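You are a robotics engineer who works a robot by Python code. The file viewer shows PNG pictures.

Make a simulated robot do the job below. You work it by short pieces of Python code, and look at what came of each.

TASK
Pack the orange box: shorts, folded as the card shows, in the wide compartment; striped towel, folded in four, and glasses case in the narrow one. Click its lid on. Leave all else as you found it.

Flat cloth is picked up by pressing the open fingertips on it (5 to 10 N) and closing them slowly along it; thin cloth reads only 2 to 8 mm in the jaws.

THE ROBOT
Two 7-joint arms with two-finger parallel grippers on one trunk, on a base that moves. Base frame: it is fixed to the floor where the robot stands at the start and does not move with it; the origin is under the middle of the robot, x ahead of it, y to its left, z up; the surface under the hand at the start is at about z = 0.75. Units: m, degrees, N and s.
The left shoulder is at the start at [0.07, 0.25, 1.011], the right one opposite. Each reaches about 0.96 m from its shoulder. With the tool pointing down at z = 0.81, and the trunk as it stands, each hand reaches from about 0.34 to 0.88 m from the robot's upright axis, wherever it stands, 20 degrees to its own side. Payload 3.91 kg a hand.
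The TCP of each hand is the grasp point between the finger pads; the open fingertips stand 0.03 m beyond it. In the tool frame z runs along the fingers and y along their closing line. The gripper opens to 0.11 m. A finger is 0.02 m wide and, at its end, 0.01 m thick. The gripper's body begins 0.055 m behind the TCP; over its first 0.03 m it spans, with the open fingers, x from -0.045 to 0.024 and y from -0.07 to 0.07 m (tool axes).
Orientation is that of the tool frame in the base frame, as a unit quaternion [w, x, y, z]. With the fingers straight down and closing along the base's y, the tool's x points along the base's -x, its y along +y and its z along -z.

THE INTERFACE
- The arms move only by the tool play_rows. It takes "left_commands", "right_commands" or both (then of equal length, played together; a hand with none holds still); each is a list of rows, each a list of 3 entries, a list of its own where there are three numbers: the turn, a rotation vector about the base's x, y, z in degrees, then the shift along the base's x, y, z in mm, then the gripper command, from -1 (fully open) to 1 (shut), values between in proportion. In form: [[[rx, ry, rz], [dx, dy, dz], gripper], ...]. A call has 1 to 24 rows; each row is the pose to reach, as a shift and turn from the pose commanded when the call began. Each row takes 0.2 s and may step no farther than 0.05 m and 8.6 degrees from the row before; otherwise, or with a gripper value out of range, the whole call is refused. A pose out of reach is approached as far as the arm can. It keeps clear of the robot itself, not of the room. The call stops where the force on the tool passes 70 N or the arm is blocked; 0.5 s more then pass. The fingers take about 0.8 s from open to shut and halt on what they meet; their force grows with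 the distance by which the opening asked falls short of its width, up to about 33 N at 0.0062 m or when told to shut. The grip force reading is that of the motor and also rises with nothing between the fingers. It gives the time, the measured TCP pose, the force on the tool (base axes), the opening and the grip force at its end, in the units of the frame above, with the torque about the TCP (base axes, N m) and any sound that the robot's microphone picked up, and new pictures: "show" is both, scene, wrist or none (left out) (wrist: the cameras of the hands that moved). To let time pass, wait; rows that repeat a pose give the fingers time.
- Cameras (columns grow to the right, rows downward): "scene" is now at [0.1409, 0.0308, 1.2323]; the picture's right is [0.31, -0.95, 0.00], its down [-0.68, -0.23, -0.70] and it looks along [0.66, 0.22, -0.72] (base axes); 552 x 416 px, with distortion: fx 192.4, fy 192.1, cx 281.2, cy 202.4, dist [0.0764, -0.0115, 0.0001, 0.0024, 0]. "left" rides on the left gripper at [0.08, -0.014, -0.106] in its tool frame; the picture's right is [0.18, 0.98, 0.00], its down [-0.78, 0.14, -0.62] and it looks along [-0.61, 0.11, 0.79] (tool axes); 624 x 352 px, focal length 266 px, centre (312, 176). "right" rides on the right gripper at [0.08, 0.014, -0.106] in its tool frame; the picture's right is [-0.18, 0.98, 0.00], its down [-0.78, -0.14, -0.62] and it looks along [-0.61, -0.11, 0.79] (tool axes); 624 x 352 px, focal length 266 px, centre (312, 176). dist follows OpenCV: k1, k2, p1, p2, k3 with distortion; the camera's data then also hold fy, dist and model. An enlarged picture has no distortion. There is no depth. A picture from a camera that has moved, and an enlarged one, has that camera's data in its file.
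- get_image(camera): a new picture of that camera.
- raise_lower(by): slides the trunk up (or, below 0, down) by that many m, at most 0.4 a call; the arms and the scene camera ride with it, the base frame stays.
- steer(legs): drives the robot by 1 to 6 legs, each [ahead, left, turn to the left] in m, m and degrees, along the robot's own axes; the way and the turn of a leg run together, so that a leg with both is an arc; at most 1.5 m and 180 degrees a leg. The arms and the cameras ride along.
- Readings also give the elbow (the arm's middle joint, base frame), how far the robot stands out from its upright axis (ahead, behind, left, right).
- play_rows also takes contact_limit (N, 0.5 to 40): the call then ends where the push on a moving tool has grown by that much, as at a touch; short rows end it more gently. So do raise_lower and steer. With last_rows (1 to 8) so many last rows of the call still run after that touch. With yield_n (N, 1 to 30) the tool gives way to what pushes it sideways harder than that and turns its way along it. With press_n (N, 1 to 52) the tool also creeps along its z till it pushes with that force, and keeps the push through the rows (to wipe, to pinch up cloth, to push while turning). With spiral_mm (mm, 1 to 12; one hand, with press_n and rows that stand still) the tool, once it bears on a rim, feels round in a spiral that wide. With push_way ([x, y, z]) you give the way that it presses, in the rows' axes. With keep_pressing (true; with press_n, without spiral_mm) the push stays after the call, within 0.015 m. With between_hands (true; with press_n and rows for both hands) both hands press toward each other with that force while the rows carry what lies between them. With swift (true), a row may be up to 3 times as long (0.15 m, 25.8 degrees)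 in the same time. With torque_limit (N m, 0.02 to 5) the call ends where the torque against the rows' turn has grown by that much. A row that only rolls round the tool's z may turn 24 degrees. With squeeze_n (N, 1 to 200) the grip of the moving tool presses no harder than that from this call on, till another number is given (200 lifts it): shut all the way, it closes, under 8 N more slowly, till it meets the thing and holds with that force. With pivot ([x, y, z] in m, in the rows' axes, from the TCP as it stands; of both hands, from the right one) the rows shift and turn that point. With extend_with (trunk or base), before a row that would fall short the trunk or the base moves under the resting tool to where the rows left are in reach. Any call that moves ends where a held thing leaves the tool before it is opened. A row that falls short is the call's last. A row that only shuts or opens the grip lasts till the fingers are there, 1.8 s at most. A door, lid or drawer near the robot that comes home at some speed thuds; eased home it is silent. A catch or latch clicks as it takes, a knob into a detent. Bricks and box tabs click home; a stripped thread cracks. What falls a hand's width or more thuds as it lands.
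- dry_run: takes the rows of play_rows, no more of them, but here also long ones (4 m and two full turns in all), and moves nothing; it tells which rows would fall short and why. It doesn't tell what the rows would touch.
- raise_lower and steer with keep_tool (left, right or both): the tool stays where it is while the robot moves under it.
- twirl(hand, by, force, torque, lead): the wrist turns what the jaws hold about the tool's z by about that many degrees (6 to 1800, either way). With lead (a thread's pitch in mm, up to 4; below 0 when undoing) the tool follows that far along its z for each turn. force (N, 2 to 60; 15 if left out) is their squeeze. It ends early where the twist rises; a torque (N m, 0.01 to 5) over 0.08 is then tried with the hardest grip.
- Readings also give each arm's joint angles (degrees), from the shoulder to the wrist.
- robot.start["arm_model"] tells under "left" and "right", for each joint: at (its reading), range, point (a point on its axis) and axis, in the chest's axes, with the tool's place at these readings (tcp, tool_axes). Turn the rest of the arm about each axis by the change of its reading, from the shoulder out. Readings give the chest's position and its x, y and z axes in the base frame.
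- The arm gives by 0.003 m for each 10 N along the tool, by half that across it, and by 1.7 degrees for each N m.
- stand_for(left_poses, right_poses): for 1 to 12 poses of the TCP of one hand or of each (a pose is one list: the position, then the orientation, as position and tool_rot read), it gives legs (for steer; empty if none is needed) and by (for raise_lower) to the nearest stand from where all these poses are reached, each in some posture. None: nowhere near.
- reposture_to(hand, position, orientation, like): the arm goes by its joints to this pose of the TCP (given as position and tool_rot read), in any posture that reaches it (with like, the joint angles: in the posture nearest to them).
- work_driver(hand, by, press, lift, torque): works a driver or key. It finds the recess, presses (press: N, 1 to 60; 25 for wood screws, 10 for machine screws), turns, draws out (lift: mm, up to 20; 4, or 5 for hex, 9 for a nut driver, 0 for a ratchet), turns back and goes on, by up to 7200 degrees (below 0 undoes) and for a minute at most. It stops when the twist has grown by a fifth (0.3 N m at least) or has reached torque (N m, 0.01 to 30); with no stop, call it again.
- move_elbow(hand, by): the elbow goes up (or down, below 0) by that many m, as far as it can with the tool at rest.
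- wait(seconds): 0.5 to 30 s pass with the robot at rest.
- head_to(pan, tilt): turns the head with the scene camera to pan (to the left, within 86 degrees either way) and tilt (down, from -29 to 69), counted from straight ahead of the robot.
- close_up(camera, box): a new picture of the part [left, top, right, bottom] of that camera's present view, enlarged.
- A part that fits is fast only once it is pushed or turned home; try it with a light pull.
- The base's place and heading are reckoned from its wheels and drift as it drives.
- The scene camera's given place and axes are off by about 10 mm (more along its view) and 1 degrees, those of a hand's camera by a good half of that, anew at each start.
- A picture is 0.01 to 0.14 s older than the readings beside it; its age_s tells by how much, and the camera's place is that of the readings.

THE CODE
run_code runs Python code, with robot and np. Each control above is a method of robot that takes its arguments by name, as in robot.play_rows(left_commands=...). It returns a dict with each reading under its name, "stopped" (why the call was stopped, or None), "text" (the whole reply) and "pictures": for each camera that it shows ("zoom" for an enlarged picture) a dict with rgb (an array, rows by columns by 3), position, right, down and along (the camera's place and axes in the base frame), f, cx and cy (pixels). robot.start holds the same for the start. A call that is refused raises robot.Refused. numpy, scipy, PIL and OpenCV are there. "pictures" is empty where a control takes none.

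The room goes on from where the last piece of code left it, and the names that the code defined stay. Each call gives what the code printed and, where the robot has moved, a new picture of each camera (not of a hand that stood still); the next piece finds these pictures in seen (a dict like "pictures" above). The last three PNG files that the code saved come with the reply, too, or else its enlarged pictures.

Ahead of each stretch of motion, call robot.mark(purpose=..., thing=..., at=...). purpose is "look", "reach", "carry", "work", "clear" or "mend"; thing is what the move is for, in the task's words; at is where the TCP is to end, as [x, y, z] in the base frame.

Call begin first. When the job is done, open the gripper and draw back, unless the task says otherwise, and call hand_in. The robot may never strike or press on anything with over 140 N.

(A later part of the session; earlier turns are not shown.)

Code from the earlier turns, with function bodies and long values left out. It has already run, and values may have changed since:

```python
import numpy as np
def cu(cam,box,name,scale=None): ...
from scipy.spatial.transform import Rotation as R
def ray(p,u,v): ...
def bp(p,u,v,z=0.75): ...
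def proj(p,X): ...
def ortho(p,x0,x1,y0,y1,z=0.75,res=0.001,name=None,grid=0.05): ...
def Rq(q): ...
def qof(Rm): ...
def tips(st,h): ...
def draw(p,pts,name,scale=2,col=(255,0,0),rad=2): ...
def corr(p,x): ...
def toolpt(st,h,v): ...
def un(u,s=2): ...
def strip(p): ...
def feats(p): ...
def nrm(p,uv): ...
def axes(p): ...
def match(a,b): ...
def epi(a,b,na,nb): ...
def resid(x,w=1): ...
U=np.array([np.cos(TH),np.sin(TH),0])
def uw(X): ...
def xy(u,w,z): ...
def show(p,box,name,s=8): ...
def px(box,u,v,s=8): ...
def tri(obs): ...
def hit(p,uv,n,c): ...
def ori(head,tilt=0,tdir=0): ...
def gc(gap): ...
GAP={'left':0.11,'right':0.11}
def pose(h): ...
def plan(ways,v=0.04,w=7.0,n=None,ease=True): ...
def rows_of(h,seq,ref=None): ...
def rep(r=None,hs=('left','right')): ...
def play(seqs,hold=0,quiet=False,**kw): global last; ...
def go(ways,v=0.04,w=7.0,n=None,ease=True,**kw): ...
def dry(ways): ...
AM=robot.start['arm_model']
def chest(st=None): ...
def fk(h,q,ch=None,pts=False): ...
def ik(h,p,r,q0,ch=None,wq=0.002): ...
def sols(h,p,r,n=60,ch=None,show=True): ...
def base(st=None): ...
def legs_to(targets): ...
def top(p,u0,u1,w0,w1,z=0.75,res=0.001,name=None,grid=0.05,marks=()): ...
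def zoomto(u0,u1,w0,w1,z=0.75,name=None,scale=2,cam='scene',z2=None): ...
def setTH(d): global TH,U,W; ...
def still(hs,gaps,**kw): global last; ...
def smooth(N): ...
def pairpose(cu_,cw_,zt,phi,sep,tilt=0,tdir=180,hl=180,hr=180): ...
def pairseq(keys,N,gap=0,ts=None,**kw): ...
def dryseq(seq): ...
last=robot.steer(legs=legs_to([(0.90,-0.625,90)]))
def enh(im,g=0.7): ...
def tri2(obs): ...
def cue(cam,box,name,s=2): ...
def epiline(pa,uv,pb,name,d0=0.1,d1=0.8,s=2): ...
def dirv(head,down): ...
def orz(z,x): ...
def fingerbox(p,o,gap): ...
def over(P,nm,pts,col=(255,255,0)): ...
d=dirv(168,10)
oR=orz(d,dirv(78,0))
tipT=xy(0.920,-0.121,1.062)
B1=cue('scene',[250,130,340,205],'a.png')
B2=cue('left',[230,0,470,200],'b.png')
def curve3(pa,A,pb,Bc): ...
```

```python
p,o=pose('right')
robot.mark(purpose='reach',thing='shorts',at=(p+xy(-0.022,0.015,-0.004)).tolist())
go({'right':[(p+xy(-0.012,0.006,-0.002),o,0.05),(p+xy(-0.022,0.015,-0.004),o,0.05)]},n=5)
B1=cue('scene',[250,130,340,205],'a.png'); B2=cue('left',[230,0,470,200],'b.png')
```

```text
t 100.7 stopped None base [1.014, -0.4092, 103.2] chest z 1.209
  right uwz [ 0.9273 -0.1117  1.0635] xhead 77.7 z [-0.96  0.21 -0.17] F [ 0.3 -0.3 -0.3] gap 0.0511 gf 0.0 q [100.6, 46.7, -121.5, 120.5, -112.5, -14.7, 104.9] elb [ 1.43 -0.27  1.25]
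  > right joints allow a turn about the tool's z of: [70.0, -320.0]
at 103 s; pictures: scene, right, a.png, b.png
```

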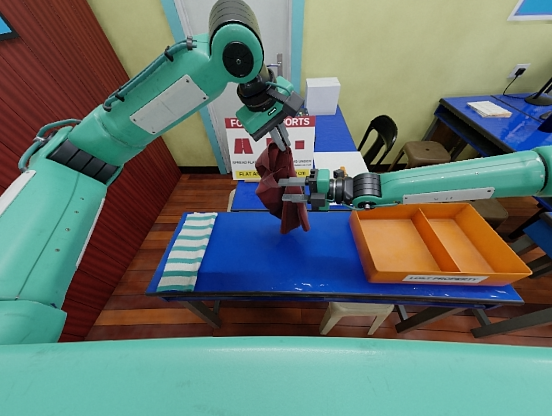

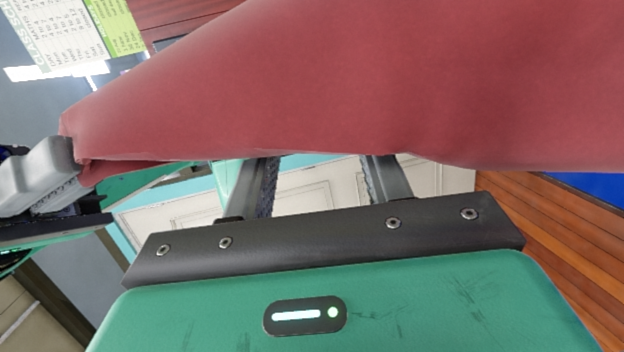

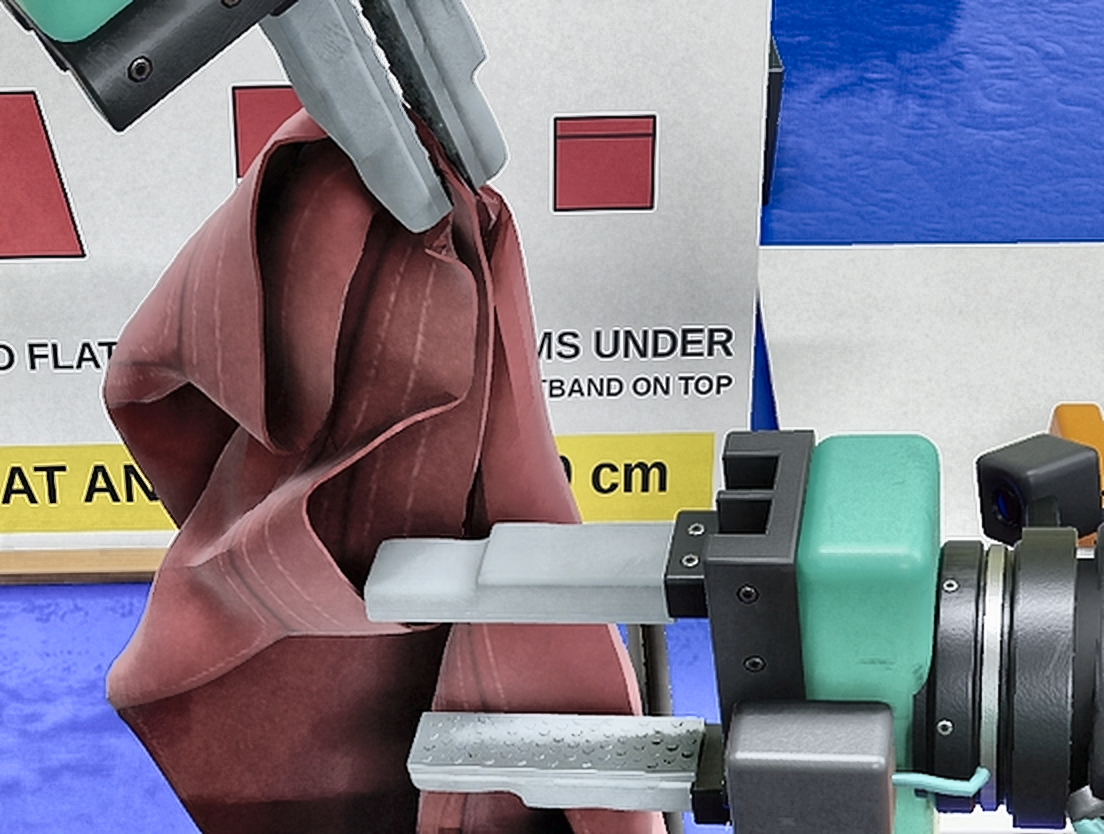

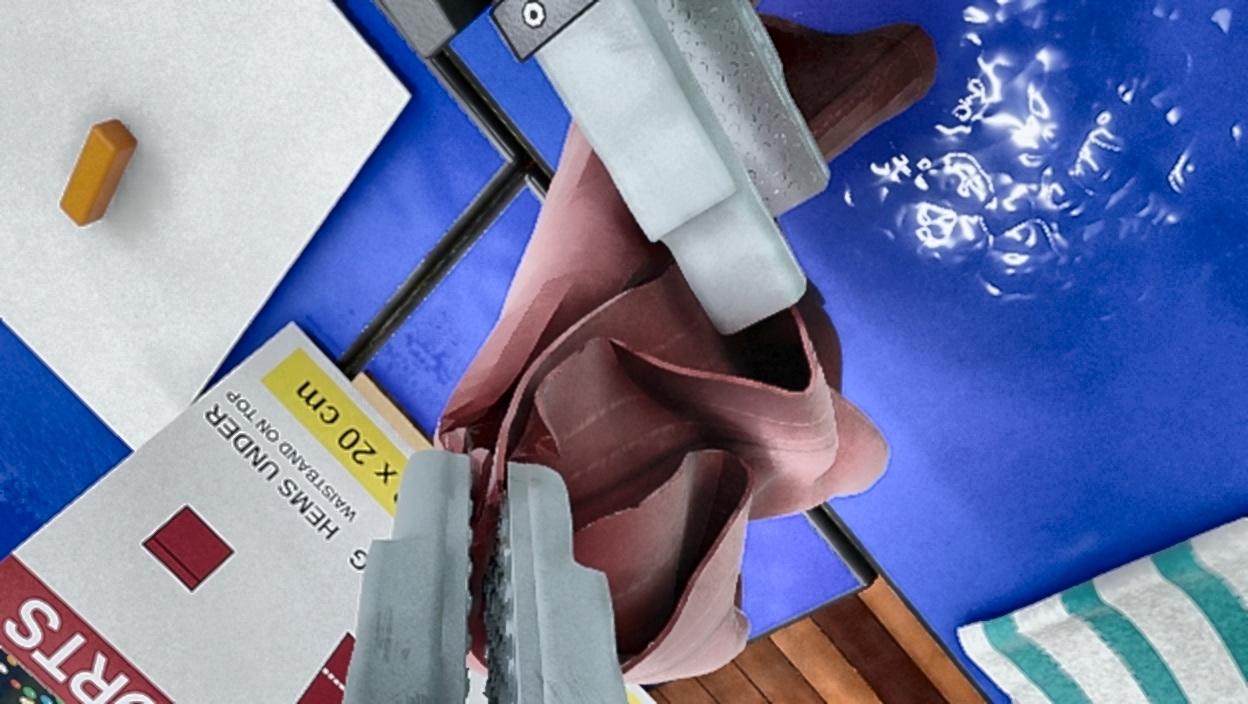

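```python
p,o=pose('right'); z=o.apply([0,0,1]); print('y axis',uw(o.apply([0,1,0])))
for sg in (1,-1):
    o2=R.from_rotvec(z*np.radians(25*sg))*o; y=uw(o2.apply([0,1,0])); y=y*np.sign(y[2])
    if y[1]>0: break
print(sg,y)
go({'right':[(p+xy(-0.009,0.004,0.0),o2,0.042)]},n=5)
B1=cue('scene',[250,130,340,205],'a.png'); B2=cue('left',[230,0,470,200],'b.png')
```

```text
y axis [ 0.1711 -0.0334 -0.9847]
1 [-0.0647  0.4431  0.8941]
t 107.4 stopped None base [1.014, -0.4092, 103.2] chest z 1.209
  right uwz [ 0.9184 -0.1078  1.0634] xhead 73.2 z [-0.96  0.21 -0.18] F [ 0.1 -0.6 -0.1] gap 0.0418 gf 0.1 q [103.9, 43.5, -125.6, 119.6, -105.8, -17.6, 125.2] elb [ 1.41 -0.26  1.27]
  > right joints allow a turn about the tool's z of: [50.0, -350.0]
at 108 s; pictures: scene, right, a.png, b.png
```

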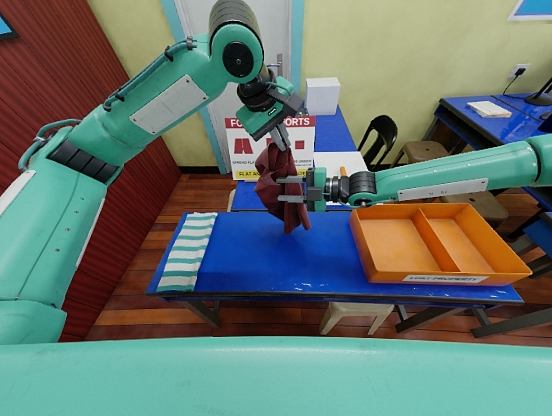

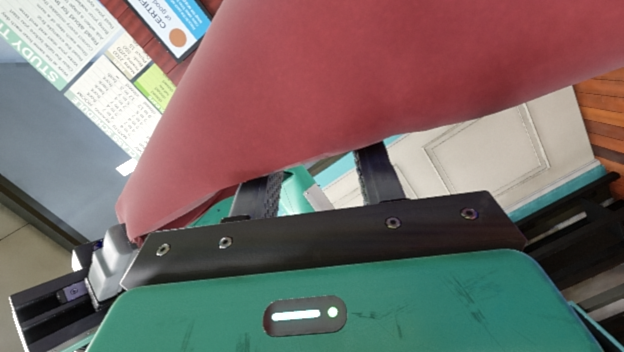

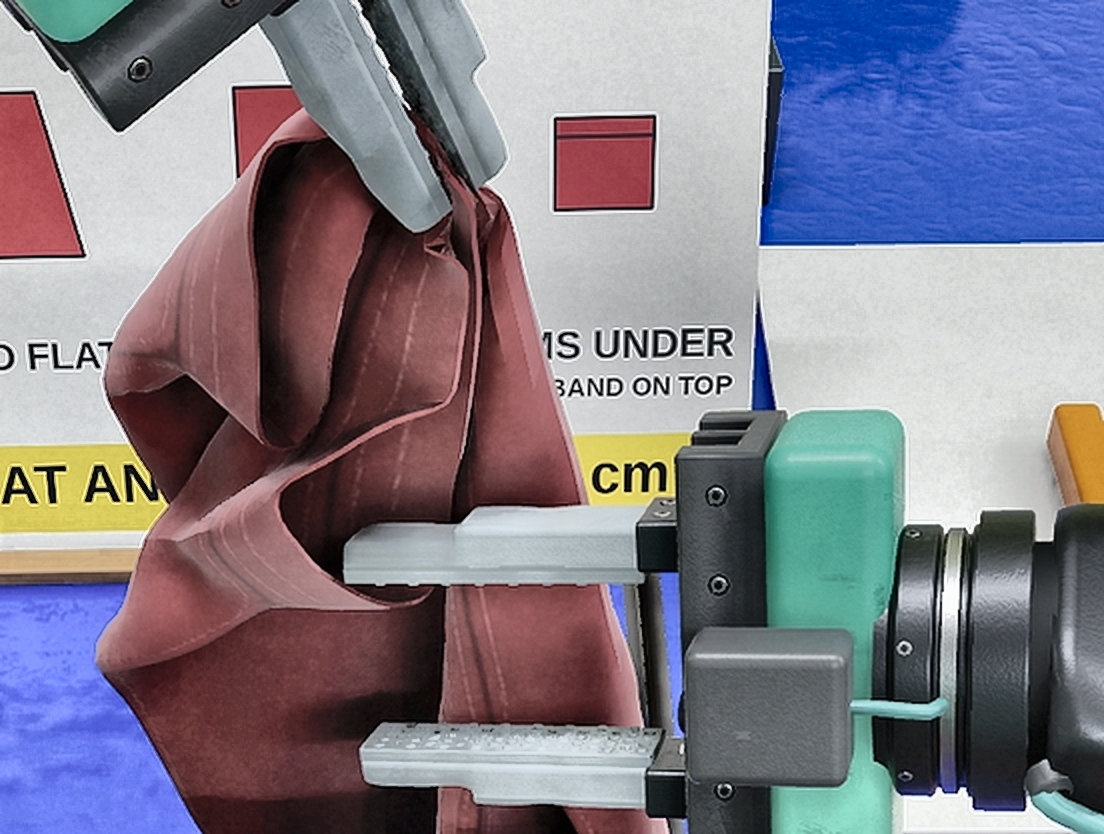

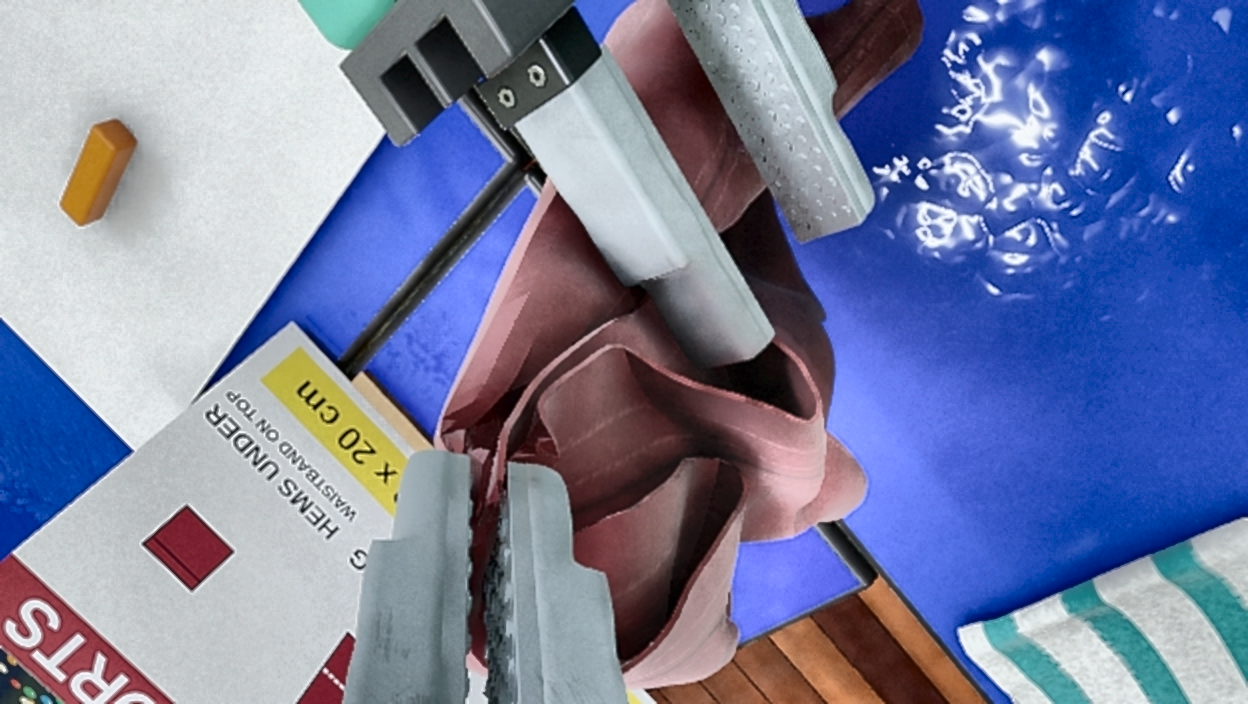

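```python
p,o=pose('right'); p2=p+xy(-0.003,0.002,0.002)
play({'right':[(p2,o,0.02),(p2,o,0.0),(p2,o,0.0)]})
B1=cue('scene',[250,130,340,205],'a.png'); B2=cue('left',[230,0,470,200],'b.png')
```

```text
t 109.1 stopped None base [1.014, -0.4092, 103.2] chest z 1.209
  right uwz [ 0.9153 -0.1056  1.0654] xhead 73.2 z [-0.96  0.21 -0.18] F [ 0.2 -0.6 -0.5] gap 0.0019 gf 33.3 q [104.0, 43.0, -125.3, 119.2, -105.5, -17.5, 125.5] elb [ 1.41 -0.26  1.27]
  > right joints allow a turn about the tool's z of: [50.0, -350.0]
at 110 s; pictures: scene, right, a.png, b.png
```

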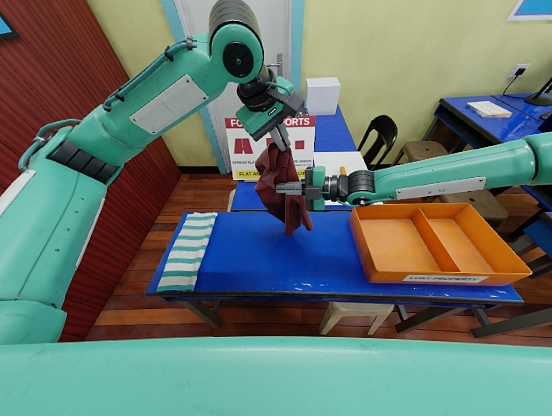

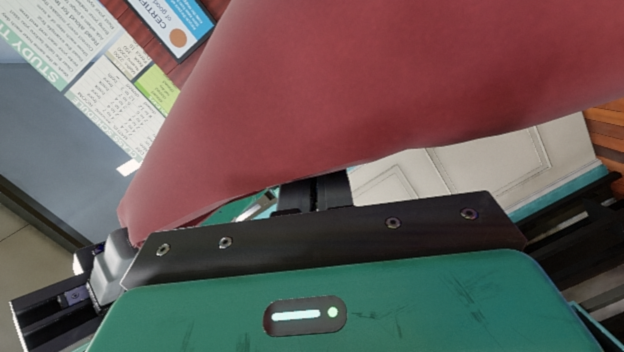

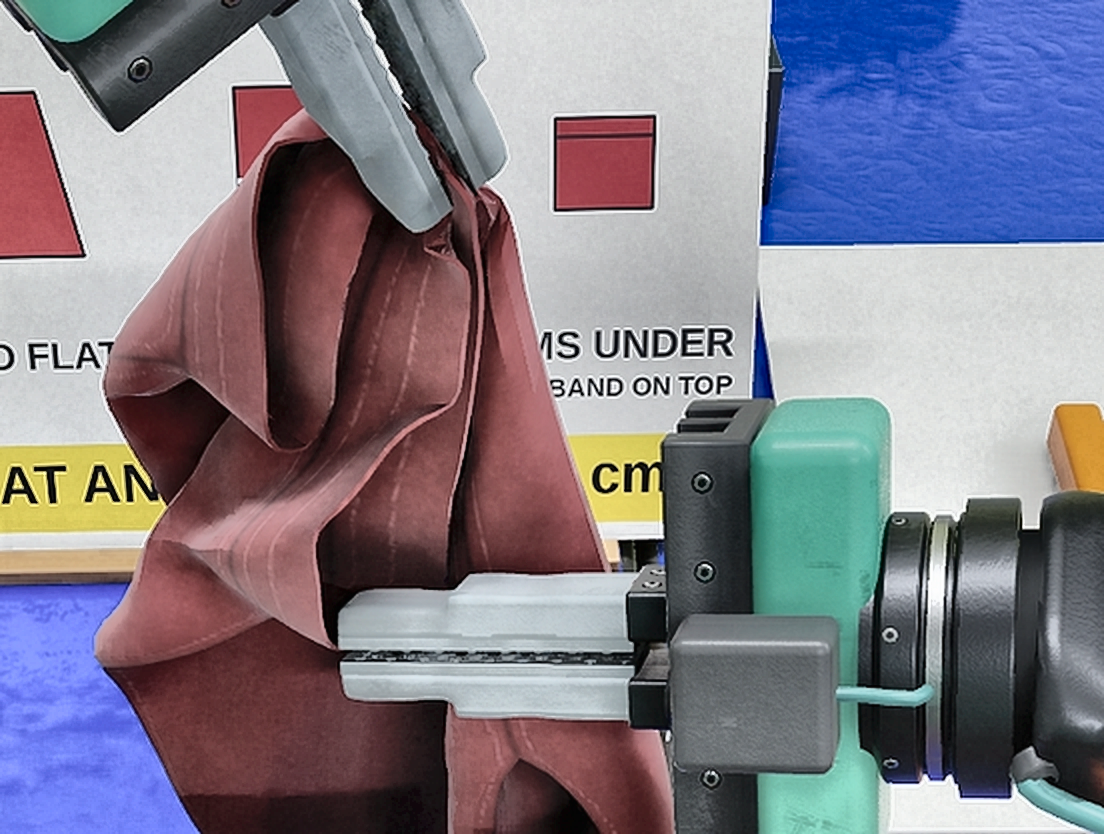

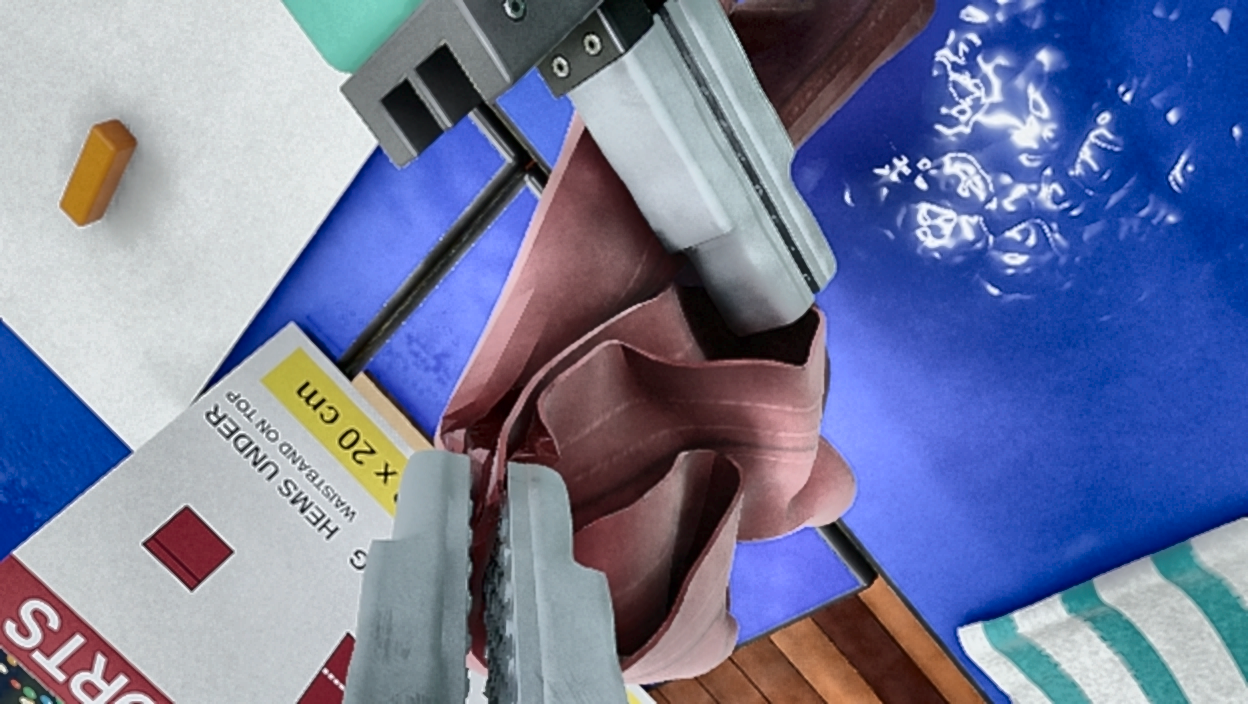

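```python
def tip2(h,t,o): return np.array(t)-o.apply([0,0,.03])
o1=orz(dirv(170,25),dirv(80,0)); o2=orz(dirv(175,50),dirv(85,0))
ways={'right':[(tip2('right',xy(0.96,-0.105,1.11),o1),o1,0),(tip2('right',xy(1.0,-0.10,1.19),o2),o2,0)]}
dry(ways)
robot.mark(purpose='work',thing='shorts',at=ways['right'][-1][0].tolist())
go(ways,v=0.02,w=5)
B1=cue('scene',[240,110,360,250],'a.png'); B2=cue('right',[170,0,450,200],'b.png')
```

```text
right hand would fall short: row 2 (row 2: joint 3, 5, 7 at its end (1 is at the shoulder); short by 0.07 m and 19.0 degrees; another posture of the arm reaches the last pose; with extend_with the robot looks for a place from which the rows are in reach)
t 112.3 stopped None base [1.014, -0.4092, 103.2] chest z 1.2087
  right uwz [ 0.9966 -0.1086  1.1428] xhead 81.5 z [-0.84  0.13 -0.52] F [ 0.2 -0.3 -0.6] gap 0.0015 gf 32.8 q [139.1, 41.4, -146.9, 120.1, -162.5, -23.1, 171.7] elb [ 1.4  -0.34  1.43]
  > right hand out of reach, approached as far as the arm can: row 9 (row 9: joint 3, 5, 7 at its end (1 is at the shoulder); short by 0.014 m and 4.0 degrees)
  > right joints allow a turn about the tool's z of: [0.0, -340.0]
at 114 s; pictures: scene, right, a.png, b.png
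```

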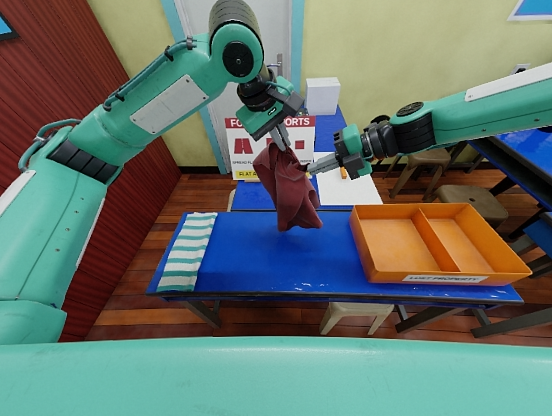

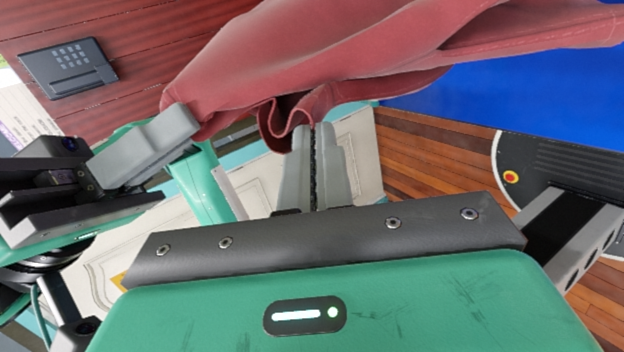

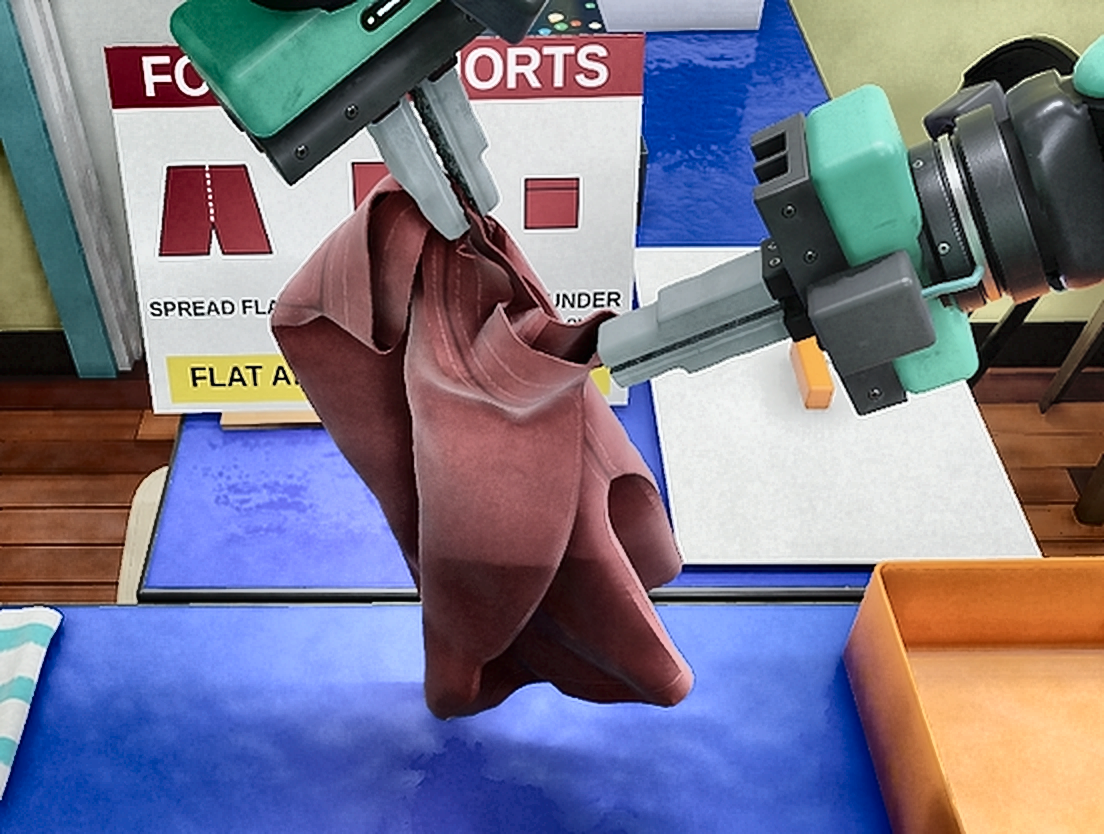

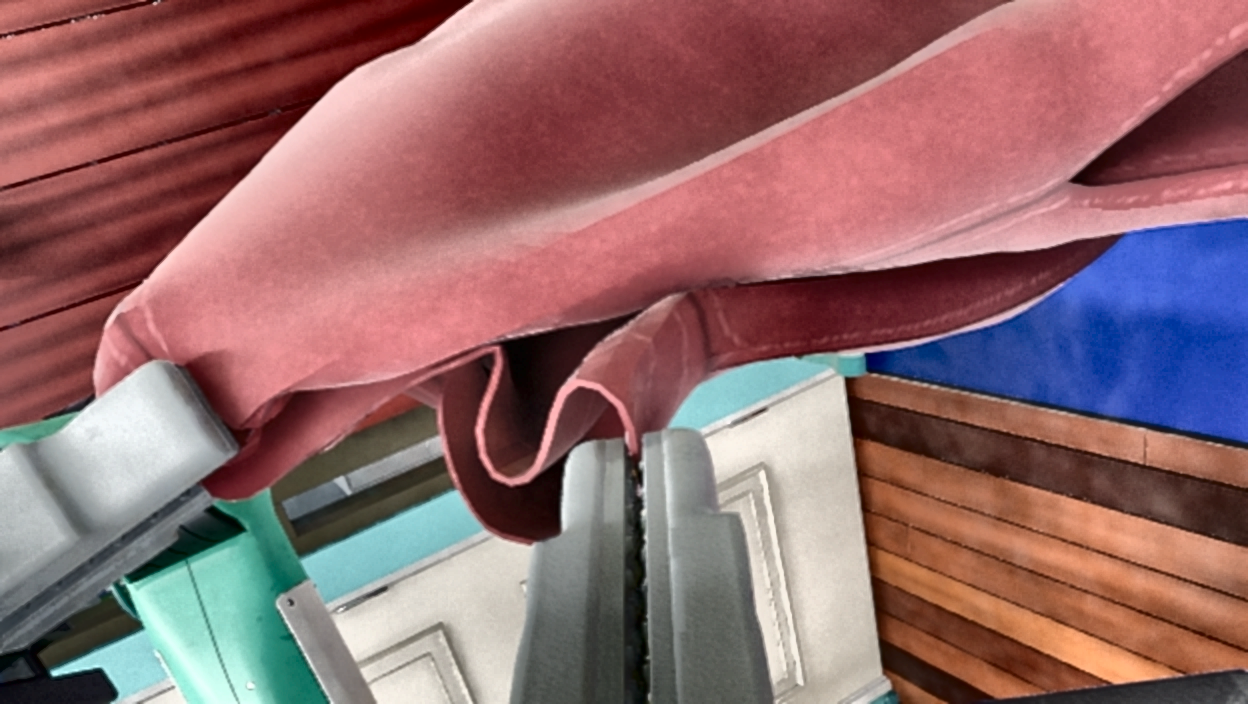

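```python
q0=np.array(last['right_joint angles'])
o2=orz(dirv(175,50),dirv(85,0)); pT=tip2('right',xy(0.99,-0.09,1.27),o2)
for qs in ([100,45,-95,120,-100,40,80],[130,45,-120,120,-120,40,110],[80,45,-60,120,-100,60,80]):
    q1,e,an=ik('right',pT,o2,qs); print(q1.round(0),e)
    for s in np.linspace(0,1,6):
        q=q0+(q1-q0)*s; P,M=fk('right',q); print('   ',uw(P+M.apply([0,0,.03])).round(3),uw(M.apply([0,0,1])).round(2))
```

```text
[108.  46. -78. 104. -56.  73.  68.] 4.244973071557692e-06
    [ 0.973 -0.108  1.129] [-0.84  0.13 -0.52]
    [ 0.943 -0.027  1.196] [-0.83  0.44 -0.36]
    [0.95  0.024 1.234] [-0.69  0.63 -0.36]
    [0.967 0.031 1.242] [-0.59  0.63 -0.51]
    [ 0.977 -0.011  1.245] [-0.58  0.42 -0.69]
    [ 0.99 -0.09  1.27] [-0.64  0.06 -0.77]
[116.  47. -89. 104. -51.  69.  64.] 5.938125995741747e-06
    [ 0.973 -0.108  1.129] [-0.84  0.13 -0.52]
    [ 0.952 -0.025  1.195] [-0.82  0.44 -0.36]
    [0.965 0.026 1.232] [-0.68  0.63 -0.37]
    [0.982 0.033 1.239] [-0.57  0.63 -0.52]
    [ 0.987 -0.009  1.242] [-0.57  0.42 -0.7 ]
    [ 0.99 -0.09  1.27] [-0.64  0.06 -0.77]
[ 91.  41. -54. 104. -68.  87.  75.] 3.1483716662459747e-06
    [ 0.973 -0.108  1.129] [-0.84  0.13 -0.52]
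    [ 0.919 -0.031  1.198] [-0.84  0.43 -0.34]
    [0.909 0.016 1.242] [-0.72  0.61 -0.33]
    [0.923 0.021 1.254] [-0.61  0.62 -0.48]
    [ 0.946 -0.018  1.255] [-0.6   0.42 -0.68]
    [ 0.99 -0.09  1.27] [-0.64  0.06 -0.77]
at 114 s; pictures: none, as the robot has not moved
```

```python
def dry_ok(seq):
    N=len(next(iter(seq.values()))); idx=np.unique(np.linspace(0,N-1,min(N,24)).round().astype(int))
    r=robot.dry_run(**{h+'_commands':rows_of(h,[s[i] for i in idx]) for h,s in seq.items()})
    ok='every row is in reach' in r['text']
    if not ok: print('DRY:',r['text'])
    return ok
def go(ways,v=0.04,w=7.0,n=None,ease=True,pre=None,**kw):
    sq=plan(ways,v,w,n,ease)
    if pre: sq={h:pre[h]+s for h,s in sq.items()}
    if not dry_ok(sq): raise RuntimeError('not in reach')
    return play(sq,**kw)
pl,ol=pose('left'); ax=ol.apply([0,0,-1]); oL=orz(dirv(10,45),dirv(280,0))
robot.mark(purpose='clear',thing='shorts',at=tip2('left',xy(0.76,-0.13,1.10),oL).tolist())
GAP['left']=0.04
go({'left':[(pl+ax*0.05-0.02*U,ol,0.05),(tip2('left',xy(0.76,-0.13,1.10),oL),oL,0.05)]},v=0.03,pre={'left':[(pl,ol,0.04)]})
q1,e,an=ik('right',pT,o2,[100,45,-95,120,-100,40,80])
robot.mark(purpose='work',thing='shorts',at=pT.tolist())
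last=robot.reposture_to(hand='right',position=pT.tolist(),orientation=[float(x) for x in qof(o2)],like=q1.round(1).tolist()); rep()
B1=cue('scene',[250,90,390,260],'a.png')
```

```text
t 118.3 stopped None base [1.014, -0.4092, 103.2] chest z 1.2101
  left uwz [ 0.7379 -0.1343  1.1217] xhead 280.2 z [ 0.7   0.13 -0.71] F [-2.1  0.6  1.1] gap 0.05 gf 0.0 q [56.6, 53.6, -40.7, 123.3, 99.0, -74.9, 71.3] elb [ 0.33 -0.35  1.09]
  > left joints allow a turn about the tool's z of: [240.0, -100.0]
Traceback (most recent call last):
  File "code55", line 19, in <module>
    last=robot.reposture_to(hand='right',position=pT.tolist(),orientation=[float(x) for x in qof(o2)],like=q1.round(1).tolist()); rep()
Refused: it found no way there; nothing moved
at 119 s; pictures: scene, left
```

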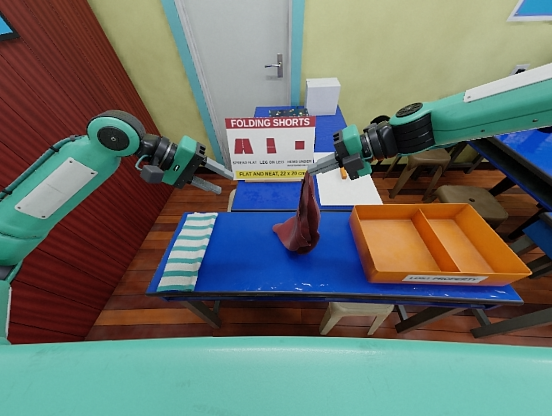

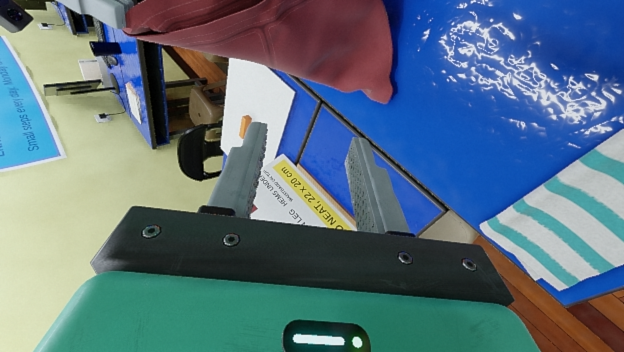

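```python
q0=np.array(last['right_joint angles']); print(q0,np.array(AM['right']['range']).T)
cands=[]
for hd,dn,tz in ((170,35,1.26),(160,35,1.26),(150,40,1.26),(160,45,1.26),(165,25,1.24),(150,25,1.24)):
    o=orz(dirv(hd,dn),dirv(hd-90,0)); p=tip2('right',xy(0.99,-0.09,tz),o)
    for qs in ([130,45,-120,120,-120,40,110],[80,45,-60,120,-130,60,130]):
        q1,e,an=ik('right',p,o,qs); P0=fk('right',q0)[0]
        dev=max(np.linalg.norm(fk('right',q0+(q1-q0)*s)[0]-(P0+(p-P0)*s)) for s in np.linspace(0,1,11))
        print(hd,dn,tz,q1.round(0),round(e,4),'dev %.3f'%dev); cands.append((p,o,q1))
```

```text
[ 139.2   41.  -147.2  119.9 -162.5  -23.1  171.8] [[ -66.  -23. -147.    2. -164. -115. -172.]
 [ 170.  147.  147.  144.  164.  115.  172.]]
170 35 1.26 [109.  55. -86. 111. -51.  53.  64.] 0.0 dev 0.098
170 35 1.26 [ 74.  42. -39. 111. -75.  78.  78.] 0.0 dev 0.135
160 35 1.26 [116.  56. -93. 116. -59.  46.  79.] 0.0 dev 0.086
160 35 1.26 [ 77.  46. -43. 116. -81.  72.  90.] 0.0 dev 0.123
150 40 1.26 [ 125.   54. -101.  119.  -68.   46.   97.] 0.0 dev 0.083
150 40 1.26 [ 84.  46. -50. 119. -87.  75. 104.] 0.0 dev 0.117
160 45 1.26 [120.  52. -95. 113. -59.  56.  81.] 0.0 dev 0.099
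160 45 1.26 [ 83.  43. -47. 113. -80.  82.  92.] 0.0 dev 0.129
165 25 1.24 [103.  60. -86. 118. -54.  39.  65.] 0.0 dev 0.077
165 25 1.24 [ 65.  47. -36. 118. -78.  64.  79.] 0.0 dev 0.127
150 25 1.24 [ 121.   60. -105.  126.  -79.   27.   99.] 0.0 dev 0.055
150 25 1.24 [ 74.  54. -49. 126. -93.  54. 102.] 0.0 dev 0.103
at 119 s; pictures: none, as the robot has not moved
```

```python
for hd,dn,u_,tz in ((170,15,0.97,1.25),(175,10,0.97,1.25),(160,10,0.97,1.25),(170,0,0.97,1.25)):
    o=orz(dirv(hd,dn),dirv(hd-90,0)); p=tip2('right',xy(u_,-0.09,tz),o)
    sq=plan({'right':[(p,o,0)]},v=0.025,w=5); print(hd,dn,dry_ok(sq), ik('right',p,o,q0)[0].round(0))
```

```text
170 15 True [ 140.   49. -137.  116. -155.  -28.  172.]
175 10 True [ 134.   50. -133.  114. -153.  -34.  166.]
160 10 True [ 132.   56. -127.  124. -153.  -12.  169.]
170 0 True [ 122.   57. -123.  118. -143.  -27.  153.]
at 121 s; pictures: scene
```

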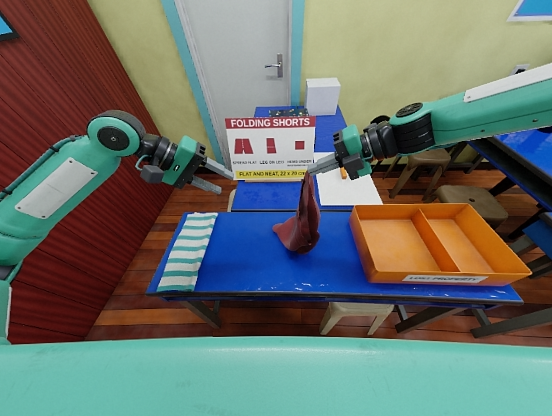

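```python
o=orz(dirv(165,8),dirv(75,0)); p=tip2('right',xy(0.97,-0.10,1.22),o)
robot.mark(purpose='work',thing='shorts',at=pT.tolist())
go({'right':[(p,o,0)]},v=0.025,w=5)
o2=orz(dirv(170,45),dirv(80,0)); pT=tip2('right',xy(0.99,-0.10,1.275),o2)
q1,e,an=ik('right',pT,o2,[110,45,-95,120,-100,40,80]); print(q1.round(0))
try:
    last=robot.reposture_to(hand='right',position=pT.tolist(),orientation=[float(x) for x in qof(o2)],like=q1.round(1).tolist()); rep()
except robot.Refused as ex: print(ex)
B1=cue('scene',[250,70,390,260],'a.png')
```

```text
t 123.4 stopped None base [1.014, -0.4092, 103.2] chest z 1.209
  right uwz [ 1.0004 -0.1083  1.2243] xhead 75.0 z [-0.96  0.26 -0.13] F [ 0.2  0.1 -1.6] gap 0.0015 gf 33.2 q [132.3, 55.5, -133.8, 123.7, -136.5, -20.0, 147.7] elb [ 1.47 -0.37  1.36]
  > right joints allow a turn about the tool's z of: [40.0, -340.0]
[111.  50. -81. 108. -56.  65.  72.]
it found no way there; nothing moved
at 124 s; pictures: scene, right, a.png
```

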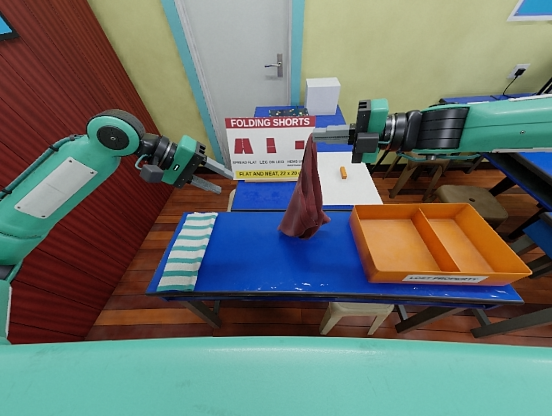

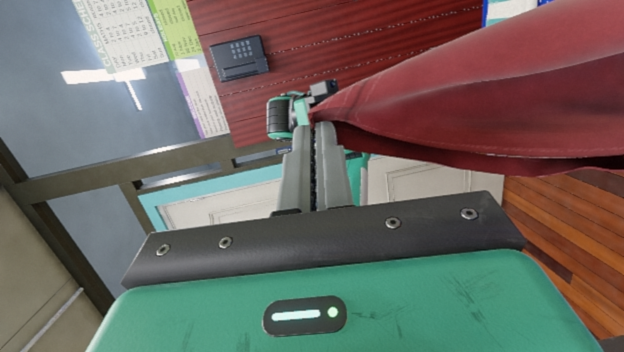

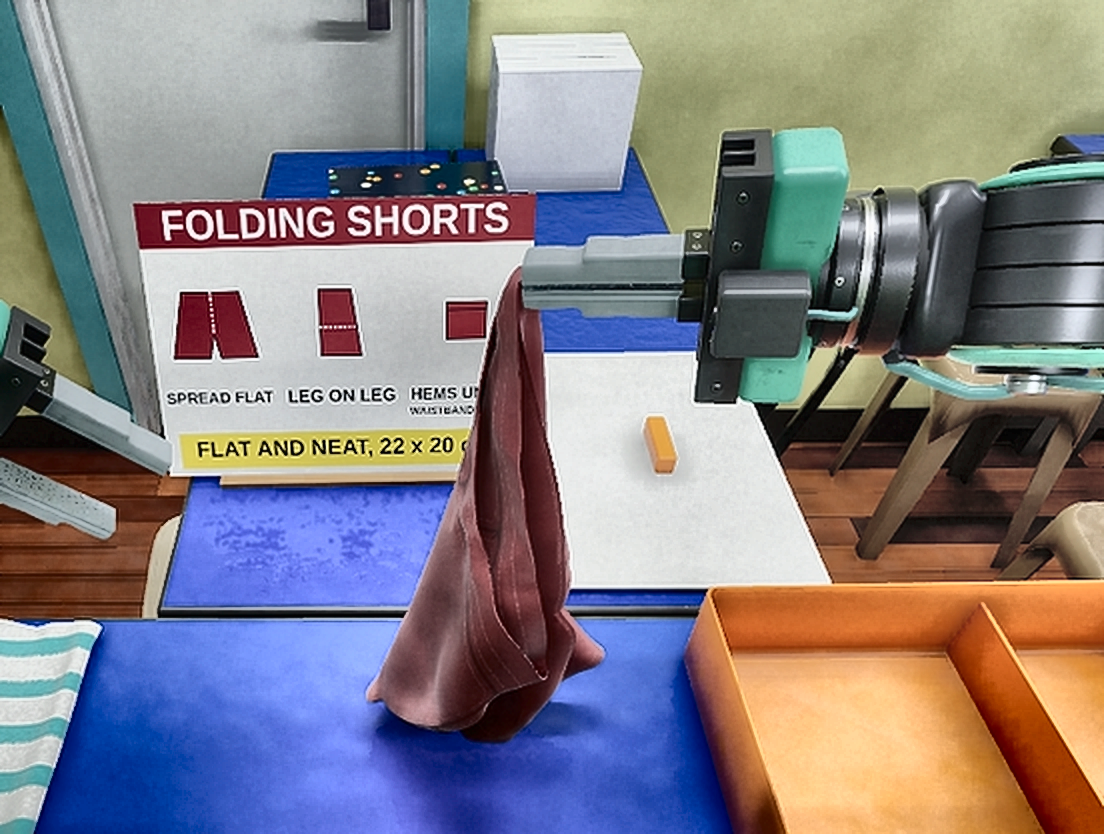

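```python
def trace(h,seq,q=None,step=2):
    q=np.array(q if q is not None else last[h+'_joint angles'],float)
    for i,(p,o,_) in enumerate(seq):
        q,e,an=ik(h,p,o,q,wq=0.01)
        if i%step==0 or i==len(seq)-1: print('   ',i,q.round(0),round(e,3),uw(fk(h,q,pts=True)[3]).round(2))
T0=xy(0.97,-0.09,1.25)
for h1,d1,h2,d2 in ((130,5,120,50),(140,5,130,50),(120,10,110,55)):
    oa=orz(dirv(h1,d1),dirv(h1-90,0)); ob=orz(dirv(h2,d2),dirv(h2-90,0))
    sq=plan({'right':[(tip2('right',T0,oa),oa,0),(tip2('right',xy(0.99,-0.06,1.27),ob),ob,0)]},v=0.025,w=5); print(h1,d1,h2,d2,dry_ok(sq)); trace('right',sq['right'],step=3)
```

```text
130 5 120 50 True
    0 [ 130.   56. -131.  125. -134.  -16.  146.] 0.0 [ 1.47 -0.37  1.35]
    3 [ 104.   62.  -97.  133. -143.   14.  152.] 0.0 [ 1.49 -0.36  1.26]
    6 [  97.   59.  -86.  138. -156.   38.  167.] 0.0 [ 1.48 -0.33  1.24]
    9 [ 108.   55.  -88.  137. -136.   49.  161.] 0.0 [ 1.47 -0.32  1.28]
    12 [ 116.   51.  -89.  129. -112.   57.  150.] 0.0 [ 1.45 -0.31  1.33]
    15 [120.  45. -89. 119. -94.  67. 140.] 0.0 [ 1.42 -0.3   1.36]
    17 [121.  43. -89. 115. -89.  71. 138.] 0.0 [ 1.41 -0.29  1.37]
140 5 130 50 True
    0 [ 130.   56. -131.  125. -134.  -16.  146.] 0.0 [ 1.47 -0.37  1.35]
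    3 [ 105.   62.  -97.  132. -142.   13.  152.] 0.0 [ 1.49 -0.36  1.26]
    6 [ 109.   60.  -94.  134. -137.   29.  154.] 0.0 [ 1.48 -0.35  1.28]
    9 [ 121.   55.  -98.  129. -108.   39.  139.] 0.0 [ 1.47 -0.34  1.33]
    12 [125.  49. -98. 121. -88.  52. 128.] 0.0 [ 1.44 -0.33  1.37]
    15 [127.  45. -98. 114. -79.  62. 123.] 0.0 [ 1.42 -0.32  1.39]
120 10 110 55 True
    0 [ 131.   56. -131.  125. -134.  -16.  146.] 0.0 [ 1.47 -0.37  1.35]
    3 [ 109.   62. -102.  133. -141.   14.  153.] 0.0 [ 1.49 -0.36  1.27]
    6 [ 105.   58.  -93.  138. -151.   39.  167.] 0.0 [ 1.48 -0.33  1.27]
    9 [ 105.   51.  -88.  140. -149.   61.  172.] 0.0 [ 1.45 -0.3   1.28]
    12 [ 113.   48.  -87.  134. -125.   66.  164.] 0.0 [ 1.43 -0.29  1.32]
    15 [ 117.   44.  -86.  125. -105.   72.  155.] 0.0 [ 1.41 -0.29  1.35]
    18 [119.  39. -86. 114. -91.  81. 148.] 0.0 [ 1.39 -0.27  1.37]
    19 [119.  38. -86. 112. -89.  82. 147.] 0.0 [ 1.38 -0.27  1.37]
at 124 s; pictures: scene
```

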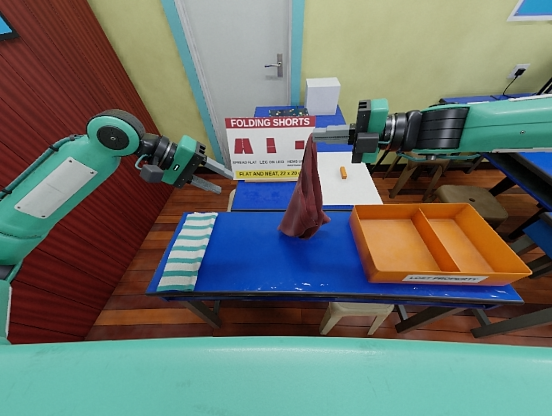

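```python
oa=orz(dirv(138,6),dirv(48,0)); ob=orz(dirv(130,50),dirv(40,0))
robot.mark(purpose='work',thing='shorts',at=tip2('right',xy(0.99,-0.06,1.28),ob).tolist())
go({'right':[(tip2('right',T0,oa),oa,0),(tip2('right',xy(0.99,-0.06,1.28),ob),ob,0)]},v=0.025,w=5)
B1=cue('scene',[250,70,390,260],'a.png'); B2=cue('left',[100,0,500,230],'b.png')
```

```text
t 128.3 stopped None base [1.014, -0.4092, 103.2] chest z 1.2091
  right uwz [ 1.0019 -0.0745  1.3035] xhead 39.9 z [-0.41  0.49 -0.77] F [ 0.2  0.1 -1.6] gap 0.0015 gf 33.2 q [113.0, 44.5, -78.7, 113.1, -85.7, 74.4, 124.5] elb [ 1.41 -0.28  1.33]
  > right joints allow a turn about the tool's z of: [50.0, -290.0]
at 131 s; pictures: scene, right, a.png, b.png
```

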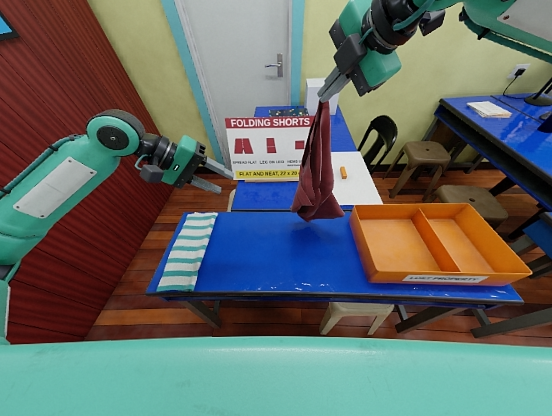

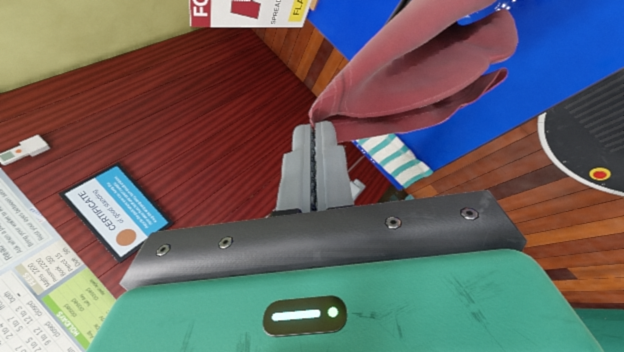

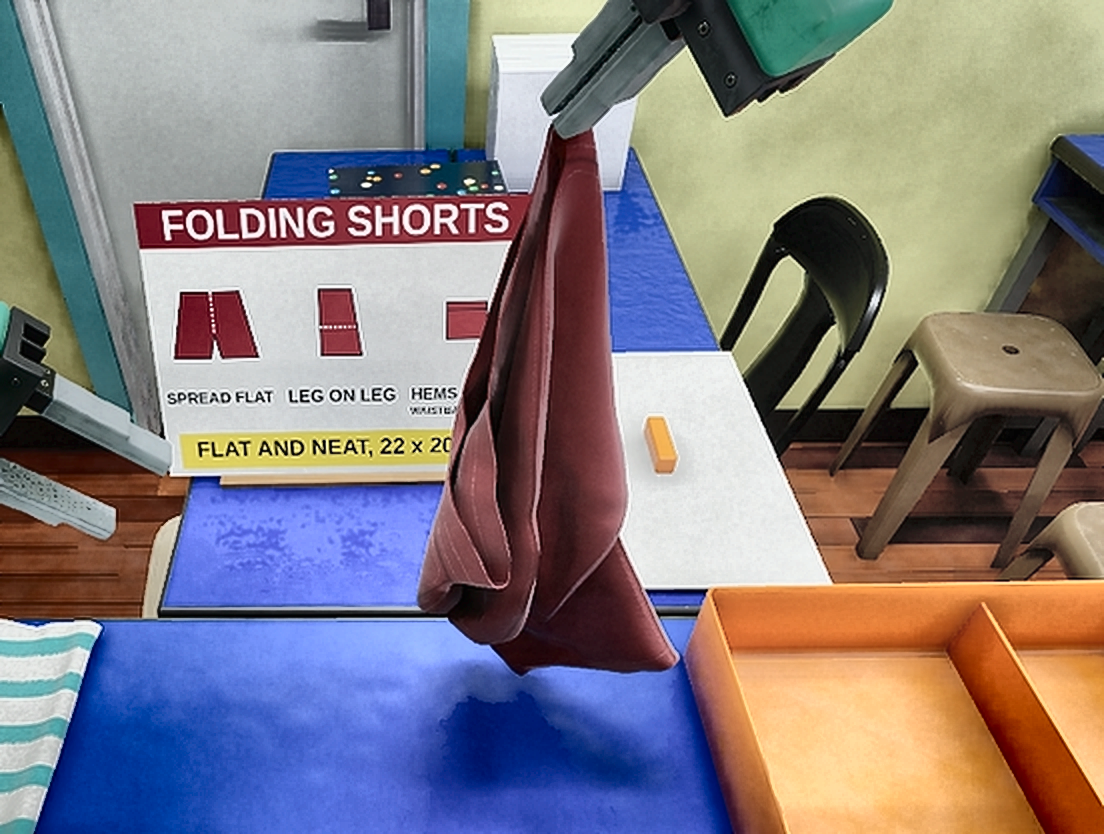

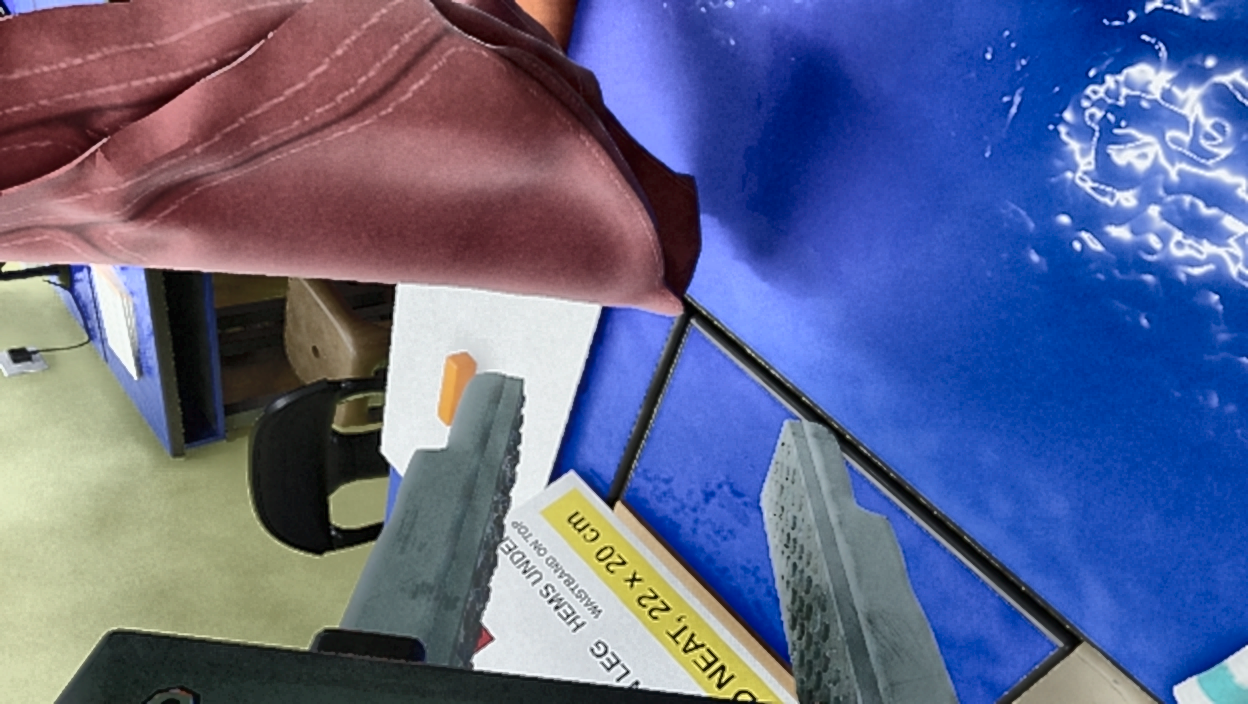

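```python
B1=cue('scene',[280,165,350,230],'a.png'); B2=cue('left',[120,0,330,118],'b.png'); B3=cue('right',[380,0,560,140],'c.png')
```

```text
at 135 s; pictures: a.png, b.png, c.png
```

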